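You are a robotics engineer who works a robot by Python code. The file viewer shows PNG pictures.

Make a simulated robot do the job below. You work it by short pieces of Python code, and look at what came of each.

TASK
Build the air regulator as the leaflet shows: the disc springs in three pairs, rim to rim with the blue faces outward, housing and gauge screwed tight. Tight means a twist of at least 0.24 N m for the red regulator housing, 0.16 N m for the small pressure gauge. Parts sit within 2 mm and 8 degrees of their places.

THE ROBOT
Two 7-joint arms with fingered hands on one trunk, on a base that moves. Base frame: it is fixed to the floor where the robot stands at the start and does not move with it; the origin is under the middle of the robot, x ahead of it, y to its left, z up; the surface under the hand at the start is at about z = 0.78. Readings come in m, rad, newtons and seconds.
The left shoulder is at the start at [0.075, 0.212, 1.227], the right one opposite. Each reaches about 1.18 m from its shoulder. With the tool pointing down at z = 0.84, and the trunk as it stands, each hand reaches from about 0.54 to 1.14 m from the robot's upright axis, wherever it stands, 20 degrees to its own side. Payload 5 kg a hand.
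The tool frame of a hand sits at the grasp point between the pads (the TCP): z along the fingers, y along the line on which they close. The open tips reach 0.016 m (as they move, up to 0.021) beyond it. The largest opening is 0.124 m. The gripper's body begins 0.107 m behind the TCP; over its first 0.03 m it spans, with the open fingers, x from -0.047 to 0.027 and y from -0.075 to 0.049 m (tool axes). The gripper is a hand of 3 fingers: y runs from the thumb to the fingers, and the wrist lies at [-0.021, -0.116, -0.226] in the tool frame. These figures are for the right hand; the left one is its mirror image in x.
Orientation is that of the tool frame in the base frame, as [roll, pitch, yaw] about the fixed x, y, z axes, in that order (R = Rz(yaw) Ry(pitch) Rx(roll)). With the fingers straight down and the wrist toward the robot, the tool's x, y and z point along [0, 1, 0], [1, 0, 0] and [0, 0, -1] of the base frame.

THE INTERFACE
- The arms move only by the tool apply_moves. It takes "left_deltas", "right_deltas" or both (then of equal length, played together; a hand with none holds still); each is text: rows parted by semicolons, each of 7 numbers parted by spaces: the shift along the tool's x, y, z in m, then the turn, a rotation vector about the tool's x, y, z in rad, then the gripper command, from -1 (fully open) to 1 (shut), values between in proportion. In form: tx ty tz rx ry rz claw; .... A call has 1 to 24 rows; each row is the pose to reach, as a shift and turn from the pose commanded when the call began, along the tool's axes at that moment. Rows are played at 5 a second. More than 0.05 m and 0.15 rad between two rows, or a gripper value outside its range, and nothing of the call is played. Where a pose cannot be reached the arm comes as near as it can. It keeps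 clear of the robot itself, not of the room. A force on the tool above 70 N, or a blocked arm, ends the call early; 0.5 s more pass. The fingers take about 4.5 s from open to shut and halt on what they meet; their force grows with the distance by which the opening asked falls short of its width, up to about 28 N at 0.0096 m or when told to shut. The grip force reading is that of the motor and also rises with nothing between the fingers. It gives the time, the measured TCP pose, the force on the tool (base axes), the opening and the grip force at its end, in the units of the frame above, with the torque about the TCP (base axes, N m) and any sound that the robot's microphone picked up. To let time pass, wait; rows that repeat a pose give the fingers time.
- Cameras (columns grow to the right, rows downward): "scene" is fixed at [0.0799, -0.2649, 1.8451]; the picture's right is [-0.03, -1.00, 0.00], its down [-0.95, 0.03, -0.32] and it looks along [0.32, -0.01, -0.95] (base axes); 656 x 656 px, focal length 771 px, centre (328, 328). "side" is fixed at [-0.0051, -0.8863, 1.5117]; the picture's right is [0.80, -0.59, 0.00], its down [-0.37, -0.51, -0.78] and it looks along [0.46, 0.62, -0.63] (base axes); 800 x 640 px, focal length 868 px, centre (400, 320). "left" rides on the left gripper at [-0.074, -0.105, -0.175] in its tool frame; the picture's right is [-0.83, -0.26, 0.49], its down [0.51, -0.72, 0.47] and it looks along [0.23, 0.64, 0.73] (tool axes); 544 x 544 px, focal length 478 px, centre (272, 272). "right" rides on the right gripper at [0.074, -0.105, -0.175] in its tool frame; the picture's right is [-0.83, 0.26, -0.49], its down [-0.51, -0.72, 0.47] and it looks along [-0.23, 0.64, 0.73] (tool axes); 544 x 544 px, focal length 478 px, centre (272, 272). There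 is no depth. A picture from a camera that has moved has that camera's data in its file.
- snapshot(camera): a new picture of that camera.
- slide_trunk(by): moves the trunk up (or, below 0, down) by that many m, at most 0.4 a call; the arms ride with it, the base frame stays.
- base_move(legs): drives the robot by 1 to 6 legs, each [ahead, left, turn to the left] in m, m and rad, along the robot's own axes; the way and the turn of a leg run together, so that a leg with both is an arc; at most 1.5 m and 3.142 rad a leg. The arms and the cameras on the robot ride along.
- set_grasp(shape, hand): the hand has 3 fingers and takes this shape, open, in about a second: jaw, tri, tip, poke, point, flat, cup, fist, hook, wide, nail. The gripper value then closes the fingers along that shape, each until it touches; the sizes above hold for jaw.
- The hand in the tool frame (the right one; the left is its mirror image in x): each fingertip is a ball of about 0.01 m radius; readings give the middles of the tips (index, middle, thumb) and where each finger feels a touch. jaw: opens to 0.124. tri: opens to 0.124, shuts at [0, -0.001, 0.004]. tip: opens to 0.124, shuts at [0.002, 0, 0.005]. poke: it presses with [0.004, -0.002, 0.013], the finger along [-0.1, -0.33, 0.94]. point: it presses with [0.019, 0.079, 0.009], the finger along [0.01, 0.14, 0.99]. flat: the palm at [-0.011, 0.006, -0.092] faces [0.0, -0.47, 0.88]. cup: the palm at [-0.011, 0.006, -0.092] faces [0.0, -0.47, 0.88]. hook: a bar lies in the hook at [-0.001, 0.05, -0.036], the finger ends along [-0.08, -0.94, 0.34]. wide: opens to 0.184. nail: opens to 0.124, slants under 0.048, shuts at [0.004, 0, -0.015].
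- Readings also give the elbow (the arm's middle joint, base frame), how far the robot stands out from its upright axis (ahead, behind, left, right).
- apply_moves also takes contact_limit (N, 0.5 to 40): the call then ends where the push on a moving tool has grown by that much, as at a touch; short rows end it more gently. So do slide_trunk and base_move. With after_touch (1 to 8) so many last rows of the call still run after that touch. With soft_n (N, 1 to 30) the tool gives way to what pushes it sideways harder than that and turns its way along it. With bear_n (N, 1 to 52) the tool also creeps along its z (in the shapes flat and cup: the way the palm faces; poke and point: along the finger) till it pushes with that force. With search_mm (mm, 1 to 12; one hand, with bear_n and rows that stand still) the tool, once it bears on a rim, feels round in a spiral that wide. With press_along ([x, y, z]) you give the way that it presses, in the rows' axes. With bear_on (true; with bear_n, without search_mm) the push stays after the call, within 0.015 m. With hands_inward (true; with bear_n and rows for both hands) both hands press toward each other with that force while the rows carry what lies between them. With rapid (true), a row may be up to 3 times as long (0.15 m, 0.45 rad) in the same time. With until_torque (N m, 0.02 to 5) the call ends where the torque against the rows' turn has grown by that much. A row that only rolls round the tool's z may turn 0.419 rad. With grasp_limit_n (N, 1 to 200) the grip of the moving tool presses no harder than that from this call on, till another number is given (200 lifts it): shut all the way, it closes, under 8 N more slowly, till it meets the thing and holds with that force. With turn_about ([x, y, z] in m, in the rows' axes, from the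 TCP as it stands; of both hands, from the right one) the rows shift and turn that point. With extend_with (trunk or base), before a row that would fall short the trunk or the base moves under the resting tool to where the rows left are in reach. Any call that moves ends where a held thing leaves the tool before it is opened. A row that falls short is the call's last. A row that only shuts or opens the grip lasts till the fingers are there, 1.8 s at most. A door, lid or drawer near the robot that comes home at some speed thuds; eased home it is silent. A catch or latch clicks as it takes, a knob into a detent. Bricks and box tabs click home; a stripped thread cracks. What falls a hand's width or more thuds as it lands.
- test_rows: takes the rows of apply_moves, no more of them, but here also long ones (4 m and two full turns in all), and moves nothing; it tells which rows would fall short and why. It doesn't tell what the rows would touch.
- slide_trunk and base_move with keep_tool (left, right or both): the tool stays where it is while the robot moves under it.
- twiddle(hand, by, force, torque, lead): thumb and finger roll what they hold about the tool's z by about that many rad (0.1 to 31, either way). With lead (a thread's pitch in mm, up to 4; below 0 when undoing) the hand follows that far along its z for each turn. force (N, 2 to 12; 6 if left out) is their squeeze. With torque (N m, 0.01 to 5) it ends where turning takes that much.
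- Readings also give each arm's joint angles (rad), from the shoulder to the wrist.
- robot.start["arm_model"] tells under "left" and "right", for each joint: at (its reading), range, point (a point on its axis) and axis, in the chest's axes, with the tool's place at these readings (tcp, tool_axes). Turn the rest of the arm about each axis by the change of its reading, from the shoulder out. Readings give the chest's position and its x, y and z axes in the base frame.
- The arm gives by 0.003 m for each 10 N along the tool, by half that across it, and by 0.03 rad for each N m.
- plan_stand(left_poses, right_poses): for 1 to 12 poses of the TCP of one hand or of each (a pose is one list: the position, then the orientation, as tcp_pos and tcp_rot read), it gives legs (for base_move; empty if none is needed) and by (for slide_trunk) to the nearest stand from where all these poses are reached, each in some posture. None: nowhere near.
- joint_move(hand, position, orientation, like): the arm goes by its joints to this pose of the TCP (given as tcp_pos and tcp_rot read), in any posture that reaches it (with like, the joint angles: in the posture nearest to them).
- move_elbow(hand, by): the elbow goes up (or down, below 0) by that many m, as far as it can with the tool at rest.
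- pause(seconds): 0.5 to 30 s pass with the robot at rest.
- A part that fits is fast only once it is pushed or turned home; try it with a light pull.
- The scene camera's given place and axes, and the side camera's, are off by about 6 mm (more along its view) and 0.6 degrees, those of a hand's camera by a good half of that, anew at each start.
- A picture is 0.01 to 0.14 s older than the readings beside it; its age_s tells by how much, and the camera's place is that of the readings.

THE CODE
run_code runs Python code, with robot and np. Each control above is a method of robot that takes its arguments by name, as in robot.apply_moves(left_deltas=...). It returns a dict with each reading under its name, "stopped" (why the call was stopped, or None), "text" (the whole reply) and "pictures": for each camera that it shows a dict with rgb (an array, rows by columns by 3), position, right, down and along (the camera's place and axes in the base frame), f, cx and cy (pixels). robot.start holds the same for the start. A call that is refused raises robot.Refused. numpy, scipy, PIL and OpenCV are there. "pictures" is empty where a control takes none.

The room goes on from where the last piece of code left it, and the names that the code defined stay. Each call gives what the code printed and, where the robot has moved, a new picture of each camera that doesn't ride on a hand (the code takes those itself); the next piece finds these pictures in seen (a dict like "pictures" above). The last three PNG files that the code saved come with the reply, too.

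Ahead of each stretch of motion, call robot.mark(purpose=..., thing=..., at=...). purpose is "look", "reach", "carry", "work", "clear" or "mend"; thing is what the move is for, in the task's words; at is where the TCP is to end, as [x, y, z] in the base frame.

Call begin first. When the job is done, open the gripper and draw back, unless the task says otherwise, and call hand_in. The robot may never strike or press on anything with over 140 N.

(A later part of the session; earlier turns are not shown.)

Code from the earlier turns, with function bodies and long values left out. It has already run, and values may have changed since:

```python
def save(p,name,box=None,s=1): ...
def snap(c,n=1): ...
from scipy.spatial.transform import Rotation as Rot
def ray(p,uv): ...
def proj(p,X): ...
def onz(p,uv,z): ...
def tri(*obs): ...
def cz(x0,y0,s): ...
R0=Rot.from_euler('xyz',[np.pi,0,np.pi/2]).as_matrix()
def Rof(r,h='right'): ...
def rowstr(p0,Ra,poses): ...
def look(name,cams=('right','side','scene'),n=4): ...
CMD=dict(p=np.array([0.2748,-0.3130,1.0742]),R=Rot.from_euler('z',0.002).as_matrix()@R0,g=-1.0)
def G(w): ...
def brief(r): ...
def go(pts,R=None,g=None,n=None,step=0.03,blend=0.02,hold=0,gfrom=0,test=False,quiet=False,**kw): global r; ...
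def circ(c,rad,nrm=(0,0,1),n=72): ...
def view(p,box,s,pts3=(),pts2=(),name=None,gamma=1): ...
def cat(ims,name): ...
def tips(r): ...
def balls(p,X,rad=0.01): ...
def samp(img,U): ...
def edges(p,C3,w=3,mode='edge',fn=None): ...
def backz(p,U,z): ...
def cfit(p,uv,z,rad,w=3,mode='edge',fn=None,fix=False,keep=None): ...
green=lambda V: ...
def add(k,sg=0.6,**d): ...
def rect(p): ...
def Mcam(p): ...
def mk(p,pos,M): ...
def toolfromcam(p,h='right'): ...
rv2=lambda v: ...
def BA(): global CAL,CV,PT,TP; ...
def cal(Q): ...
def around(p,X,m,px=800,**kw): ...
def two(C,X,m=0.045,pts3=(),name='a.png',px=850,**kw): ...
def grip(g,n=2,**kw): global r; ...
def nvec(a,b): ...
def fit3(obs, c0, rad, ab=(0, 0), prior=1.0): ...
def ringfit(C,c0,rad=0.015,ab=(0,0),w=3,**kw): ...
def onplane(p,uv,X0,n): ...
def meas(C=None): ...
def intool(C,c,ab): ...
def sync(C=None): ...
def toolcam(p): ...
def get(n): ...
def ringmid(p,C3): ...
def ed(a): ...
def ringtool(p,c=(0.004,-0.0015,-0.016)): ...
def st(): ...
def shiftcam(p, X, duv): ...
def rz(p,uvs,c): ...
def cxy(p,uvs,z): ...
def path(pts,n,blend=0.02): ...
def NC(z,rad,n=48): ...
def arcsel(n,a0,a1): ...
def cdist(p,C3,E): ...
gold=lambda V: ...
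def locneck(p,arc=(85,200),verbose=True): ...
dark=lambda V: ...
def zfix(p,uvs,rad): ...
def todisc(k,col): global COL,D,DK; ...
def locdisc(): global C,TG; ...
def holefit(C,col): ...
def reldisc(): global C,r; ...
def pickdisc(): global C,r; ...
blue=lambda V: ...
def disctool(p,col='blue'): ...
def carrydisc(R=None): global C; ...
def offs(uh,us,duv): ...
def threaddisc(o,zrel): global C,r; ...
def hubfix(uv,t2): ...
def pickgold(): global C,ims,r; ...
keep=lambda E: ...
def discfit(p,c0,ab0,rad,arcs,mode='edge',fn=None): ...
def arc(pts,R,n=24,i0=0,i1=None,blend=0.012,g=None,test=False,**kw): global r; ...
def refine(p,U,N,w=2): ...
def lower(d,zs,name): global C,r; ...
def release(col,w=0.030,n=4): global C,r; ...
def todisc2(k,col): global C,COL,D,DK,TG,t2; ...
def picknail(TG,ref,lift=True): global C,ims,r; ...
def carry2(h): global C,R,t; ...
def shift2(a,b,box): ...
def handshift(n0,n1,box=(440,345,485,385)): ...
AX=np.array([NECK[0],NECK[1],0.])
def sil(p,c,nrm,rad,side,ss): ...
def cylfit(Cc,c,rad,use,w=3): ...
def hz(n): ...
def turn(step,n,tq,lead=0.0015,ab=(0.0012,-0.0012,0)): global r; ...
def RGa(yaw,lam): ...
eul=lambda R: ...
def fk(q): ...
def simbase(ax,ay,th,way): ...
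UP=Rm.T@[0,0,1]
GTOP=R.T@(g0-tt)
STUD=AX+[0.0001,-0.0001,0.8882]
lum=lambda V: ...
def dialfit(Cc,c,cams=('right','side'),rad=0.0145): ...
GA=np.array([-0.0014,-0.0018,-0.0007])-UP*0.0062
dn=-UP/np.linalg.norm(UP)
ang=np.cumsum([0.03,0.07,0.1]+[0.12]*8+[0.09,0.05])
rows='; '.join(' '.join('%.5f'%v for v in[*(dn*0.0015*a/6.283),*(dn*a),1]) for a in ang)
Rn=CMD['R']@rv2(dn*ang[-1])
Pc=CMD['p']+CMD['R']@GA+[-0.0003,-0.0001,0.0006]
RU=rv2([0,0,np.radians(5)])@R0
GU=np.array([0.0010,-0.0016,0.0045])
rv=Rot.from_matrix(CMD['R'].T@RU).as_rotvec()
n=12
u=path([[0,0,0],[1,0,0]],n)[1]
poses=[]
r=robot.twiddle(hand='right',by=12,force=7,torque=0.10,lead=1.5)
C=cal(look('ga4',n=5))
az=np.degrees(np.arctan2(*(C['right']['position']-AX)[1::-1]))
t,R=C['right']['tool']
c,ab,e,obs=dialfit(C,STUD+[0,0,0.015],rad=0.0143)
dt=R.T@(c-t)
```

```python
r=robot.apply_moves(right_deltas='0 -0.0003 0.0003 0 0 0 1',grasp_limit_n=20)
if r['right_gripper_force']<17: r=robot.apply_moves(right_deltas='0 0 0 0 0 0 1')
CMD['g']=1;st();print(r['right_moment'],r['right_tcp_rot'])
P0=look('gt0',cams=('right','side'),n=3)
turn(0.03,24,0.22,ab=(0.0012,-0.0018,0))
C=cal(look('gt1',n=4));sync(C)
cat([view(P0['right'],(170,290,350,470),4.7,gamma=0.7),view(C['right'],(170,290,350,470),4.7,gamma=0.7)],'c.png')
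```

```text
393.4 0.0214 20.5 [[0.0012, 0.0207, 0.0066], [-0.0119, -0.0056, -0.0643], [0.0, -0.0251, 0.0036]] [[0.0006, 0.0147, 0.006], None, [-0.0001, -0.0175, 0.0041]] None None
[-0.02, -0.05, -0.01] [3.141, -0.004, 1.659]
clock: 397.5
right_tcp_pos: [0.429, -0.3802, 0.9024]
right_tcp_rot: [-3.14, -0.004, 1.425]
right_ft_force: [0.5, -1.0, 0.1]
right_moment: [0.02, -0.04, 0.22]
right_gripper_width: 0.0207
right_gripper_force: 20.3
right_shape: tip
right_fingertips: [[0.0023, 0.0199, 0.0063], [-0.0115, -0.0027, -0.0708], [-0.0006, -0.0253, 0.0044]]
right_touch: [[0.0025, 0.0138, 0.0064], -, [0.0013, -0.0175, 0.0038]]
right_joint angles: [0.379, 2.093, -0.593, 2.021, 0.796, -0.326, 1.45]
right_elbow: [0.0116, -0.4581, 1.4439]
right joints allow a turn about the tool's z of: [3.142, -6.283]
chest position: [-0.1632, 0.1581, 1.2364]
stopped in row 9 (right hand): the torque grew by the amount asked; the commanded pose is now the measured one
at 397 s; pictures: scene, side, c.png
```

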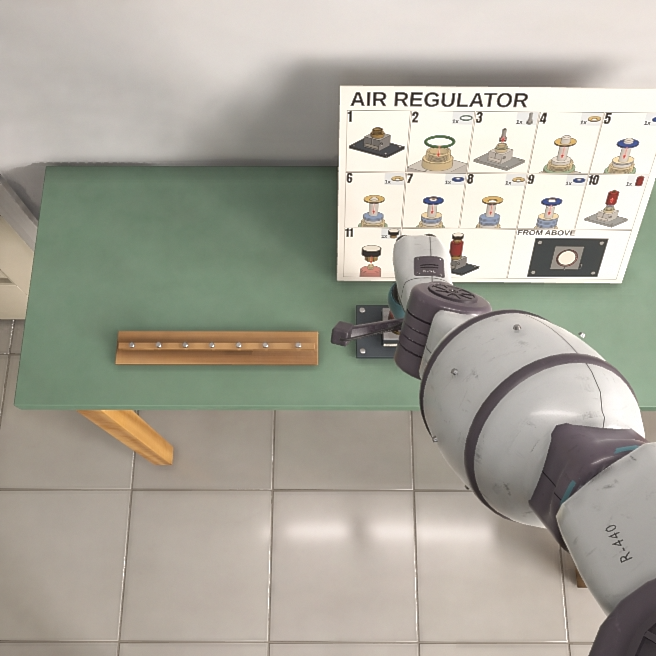

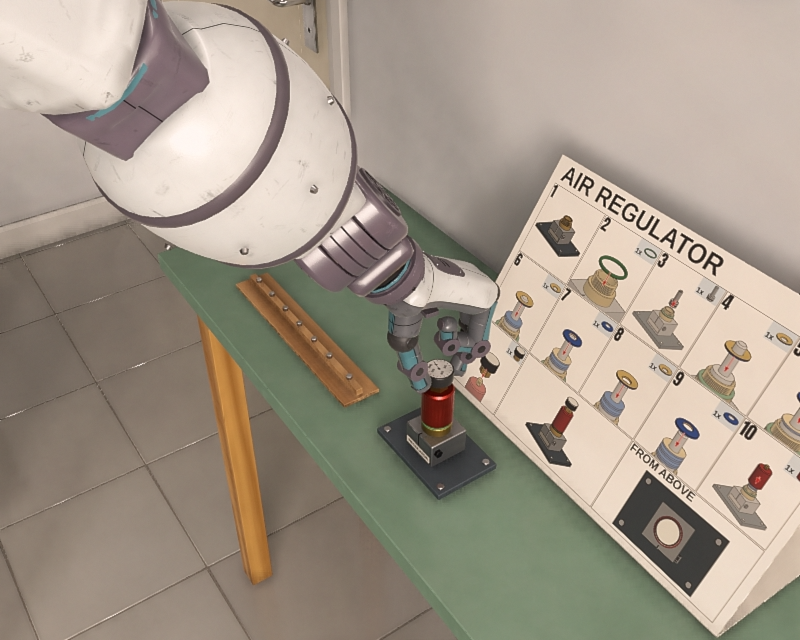

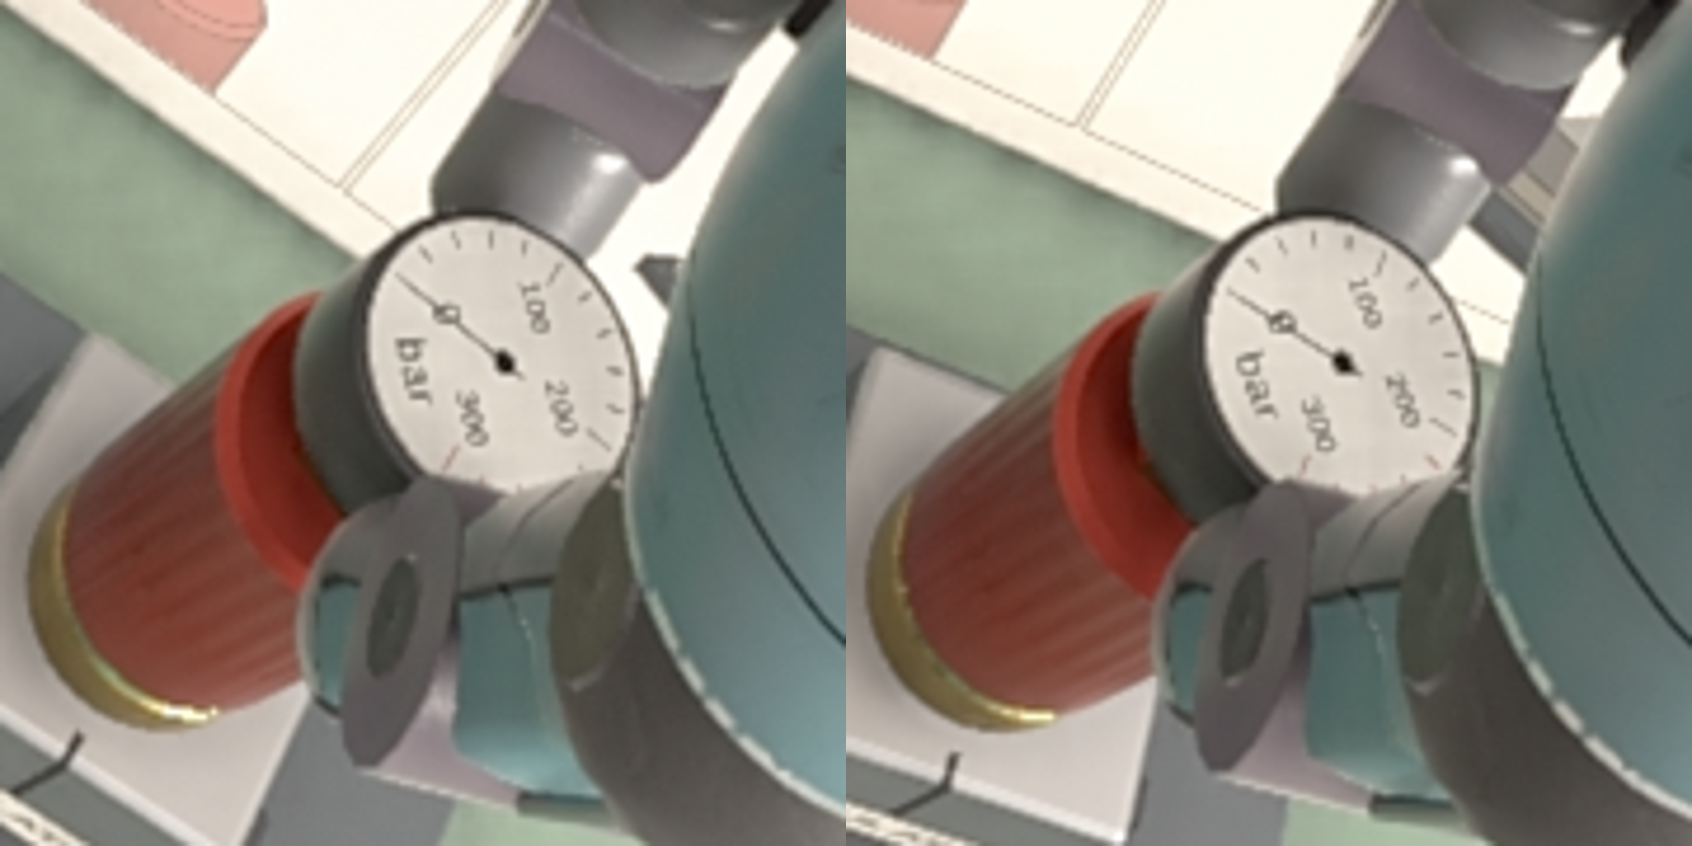

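```python
p=CMD['p'].copy();E=np.array([0.39,-0.49,1.01])
robot.mark(purpose='clear',thing='small pressure gauge',at=E.tolist())
r=robot.apply_moves(right_deltas='0 0 0 0 0 0 %.5f'%G(0.050));CMD['g']=G(0.050);st();print([l for l in r['text'].split('\n') if 'sound' in l.lower() or 'hear' in l.lower()])
tx=robot.test_rows(right_deltas=rowstr(p,CMD['R'],[(p+[0,0,0.06],CMD['R'],-1),(E,CMD['R'],-1)]))['text'];print(tx)
if not tx.startswith('every'): E=p+[0,0,0.11]
arc([p+[0,0,0.06],E],CMD['R'],n=13,g=-1,blend=0.02)
C=cal(look('final',n=8))
c,ab,e,obs=dialfit(C,STUD+[0,0,0.0158],cams=('side','scene'),rad=0.0143);print(c-AX,np.degrees(ab),e)
cat([around(C[k],AX+[0,0,0.855],0.065,640,gamma=0.8) for k in('side','scene','right')],'a.png')
```

```text
399.1 0.0498 0.1 [[-0.0005, 0.0352, 0.0055], [-0.0135, -0.0036, -0.0585], [-0.0002, -0.0363, 0.0032]] None [0.3, -0.51, 0.15] None
[]
every row is in reach
right fingertips at the last pose, as now bent (base frame): [[0.424, -0.494, 1.006], [0.384, -0.501, 1.068], [0.354, -0.484, 1.008]]
402.0 0.1168 0.0 [[-0.0004, 0.0706, 0.0024], [-0.0125, -0.0038, -0.0571], [-0.0005, -0.073, 0.0023]] None None None
[0.0002 0.0002 0.9039] [-2.4526  1.4721] 0.10376686666741122
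box [376, 342] scale 5.2459
box [354, 267] scale 6.6667
box [-78, 235] scale 3.2323
at 415 s; pictures: scene, side, a.png
```

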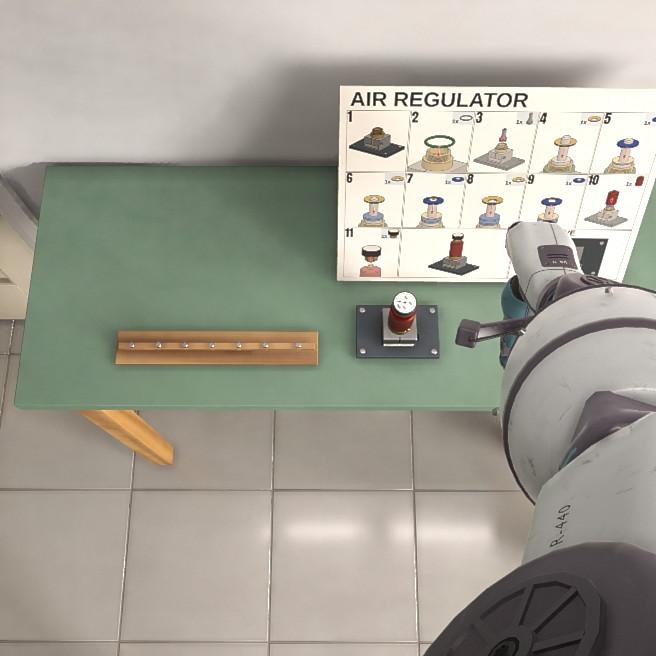

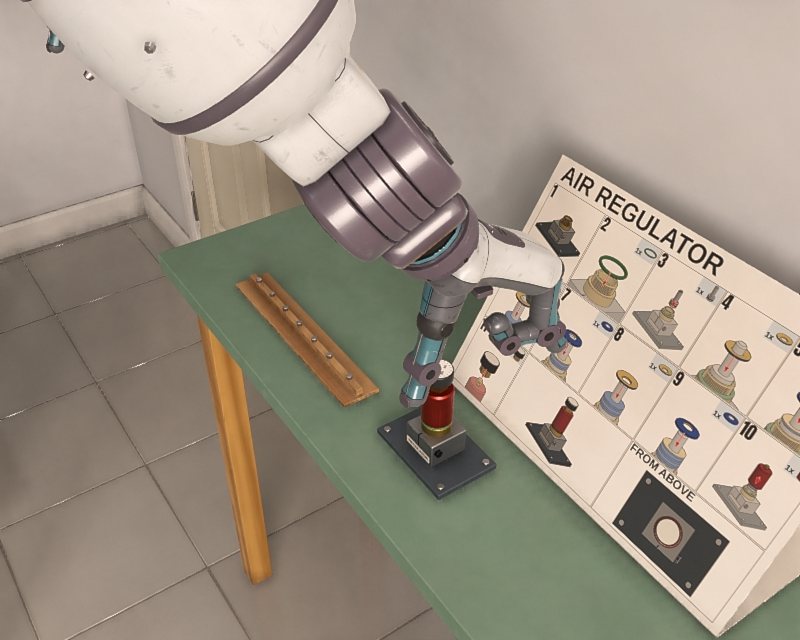

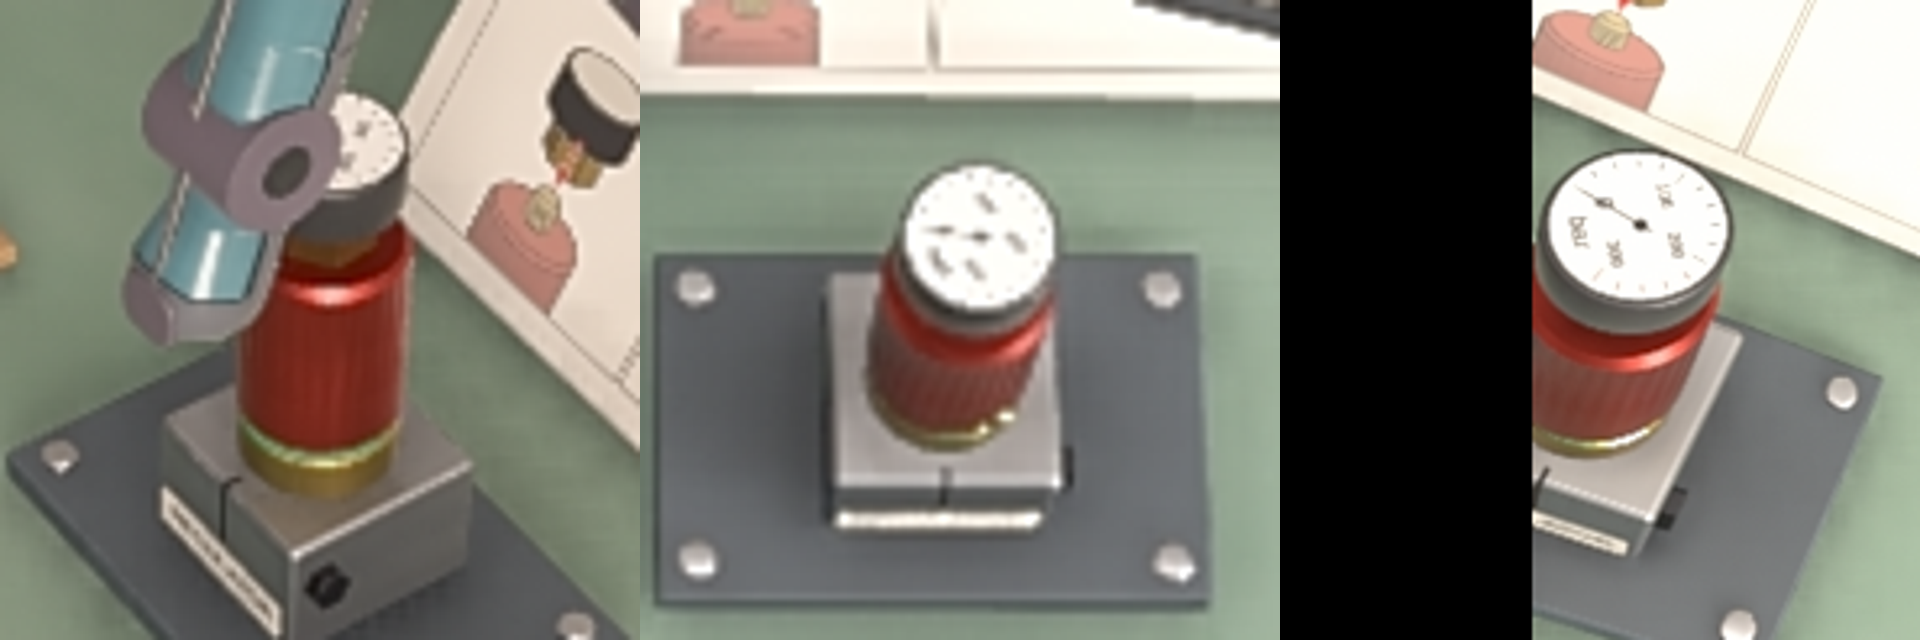

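Request:
hand_in()

```text
Handed in.
```

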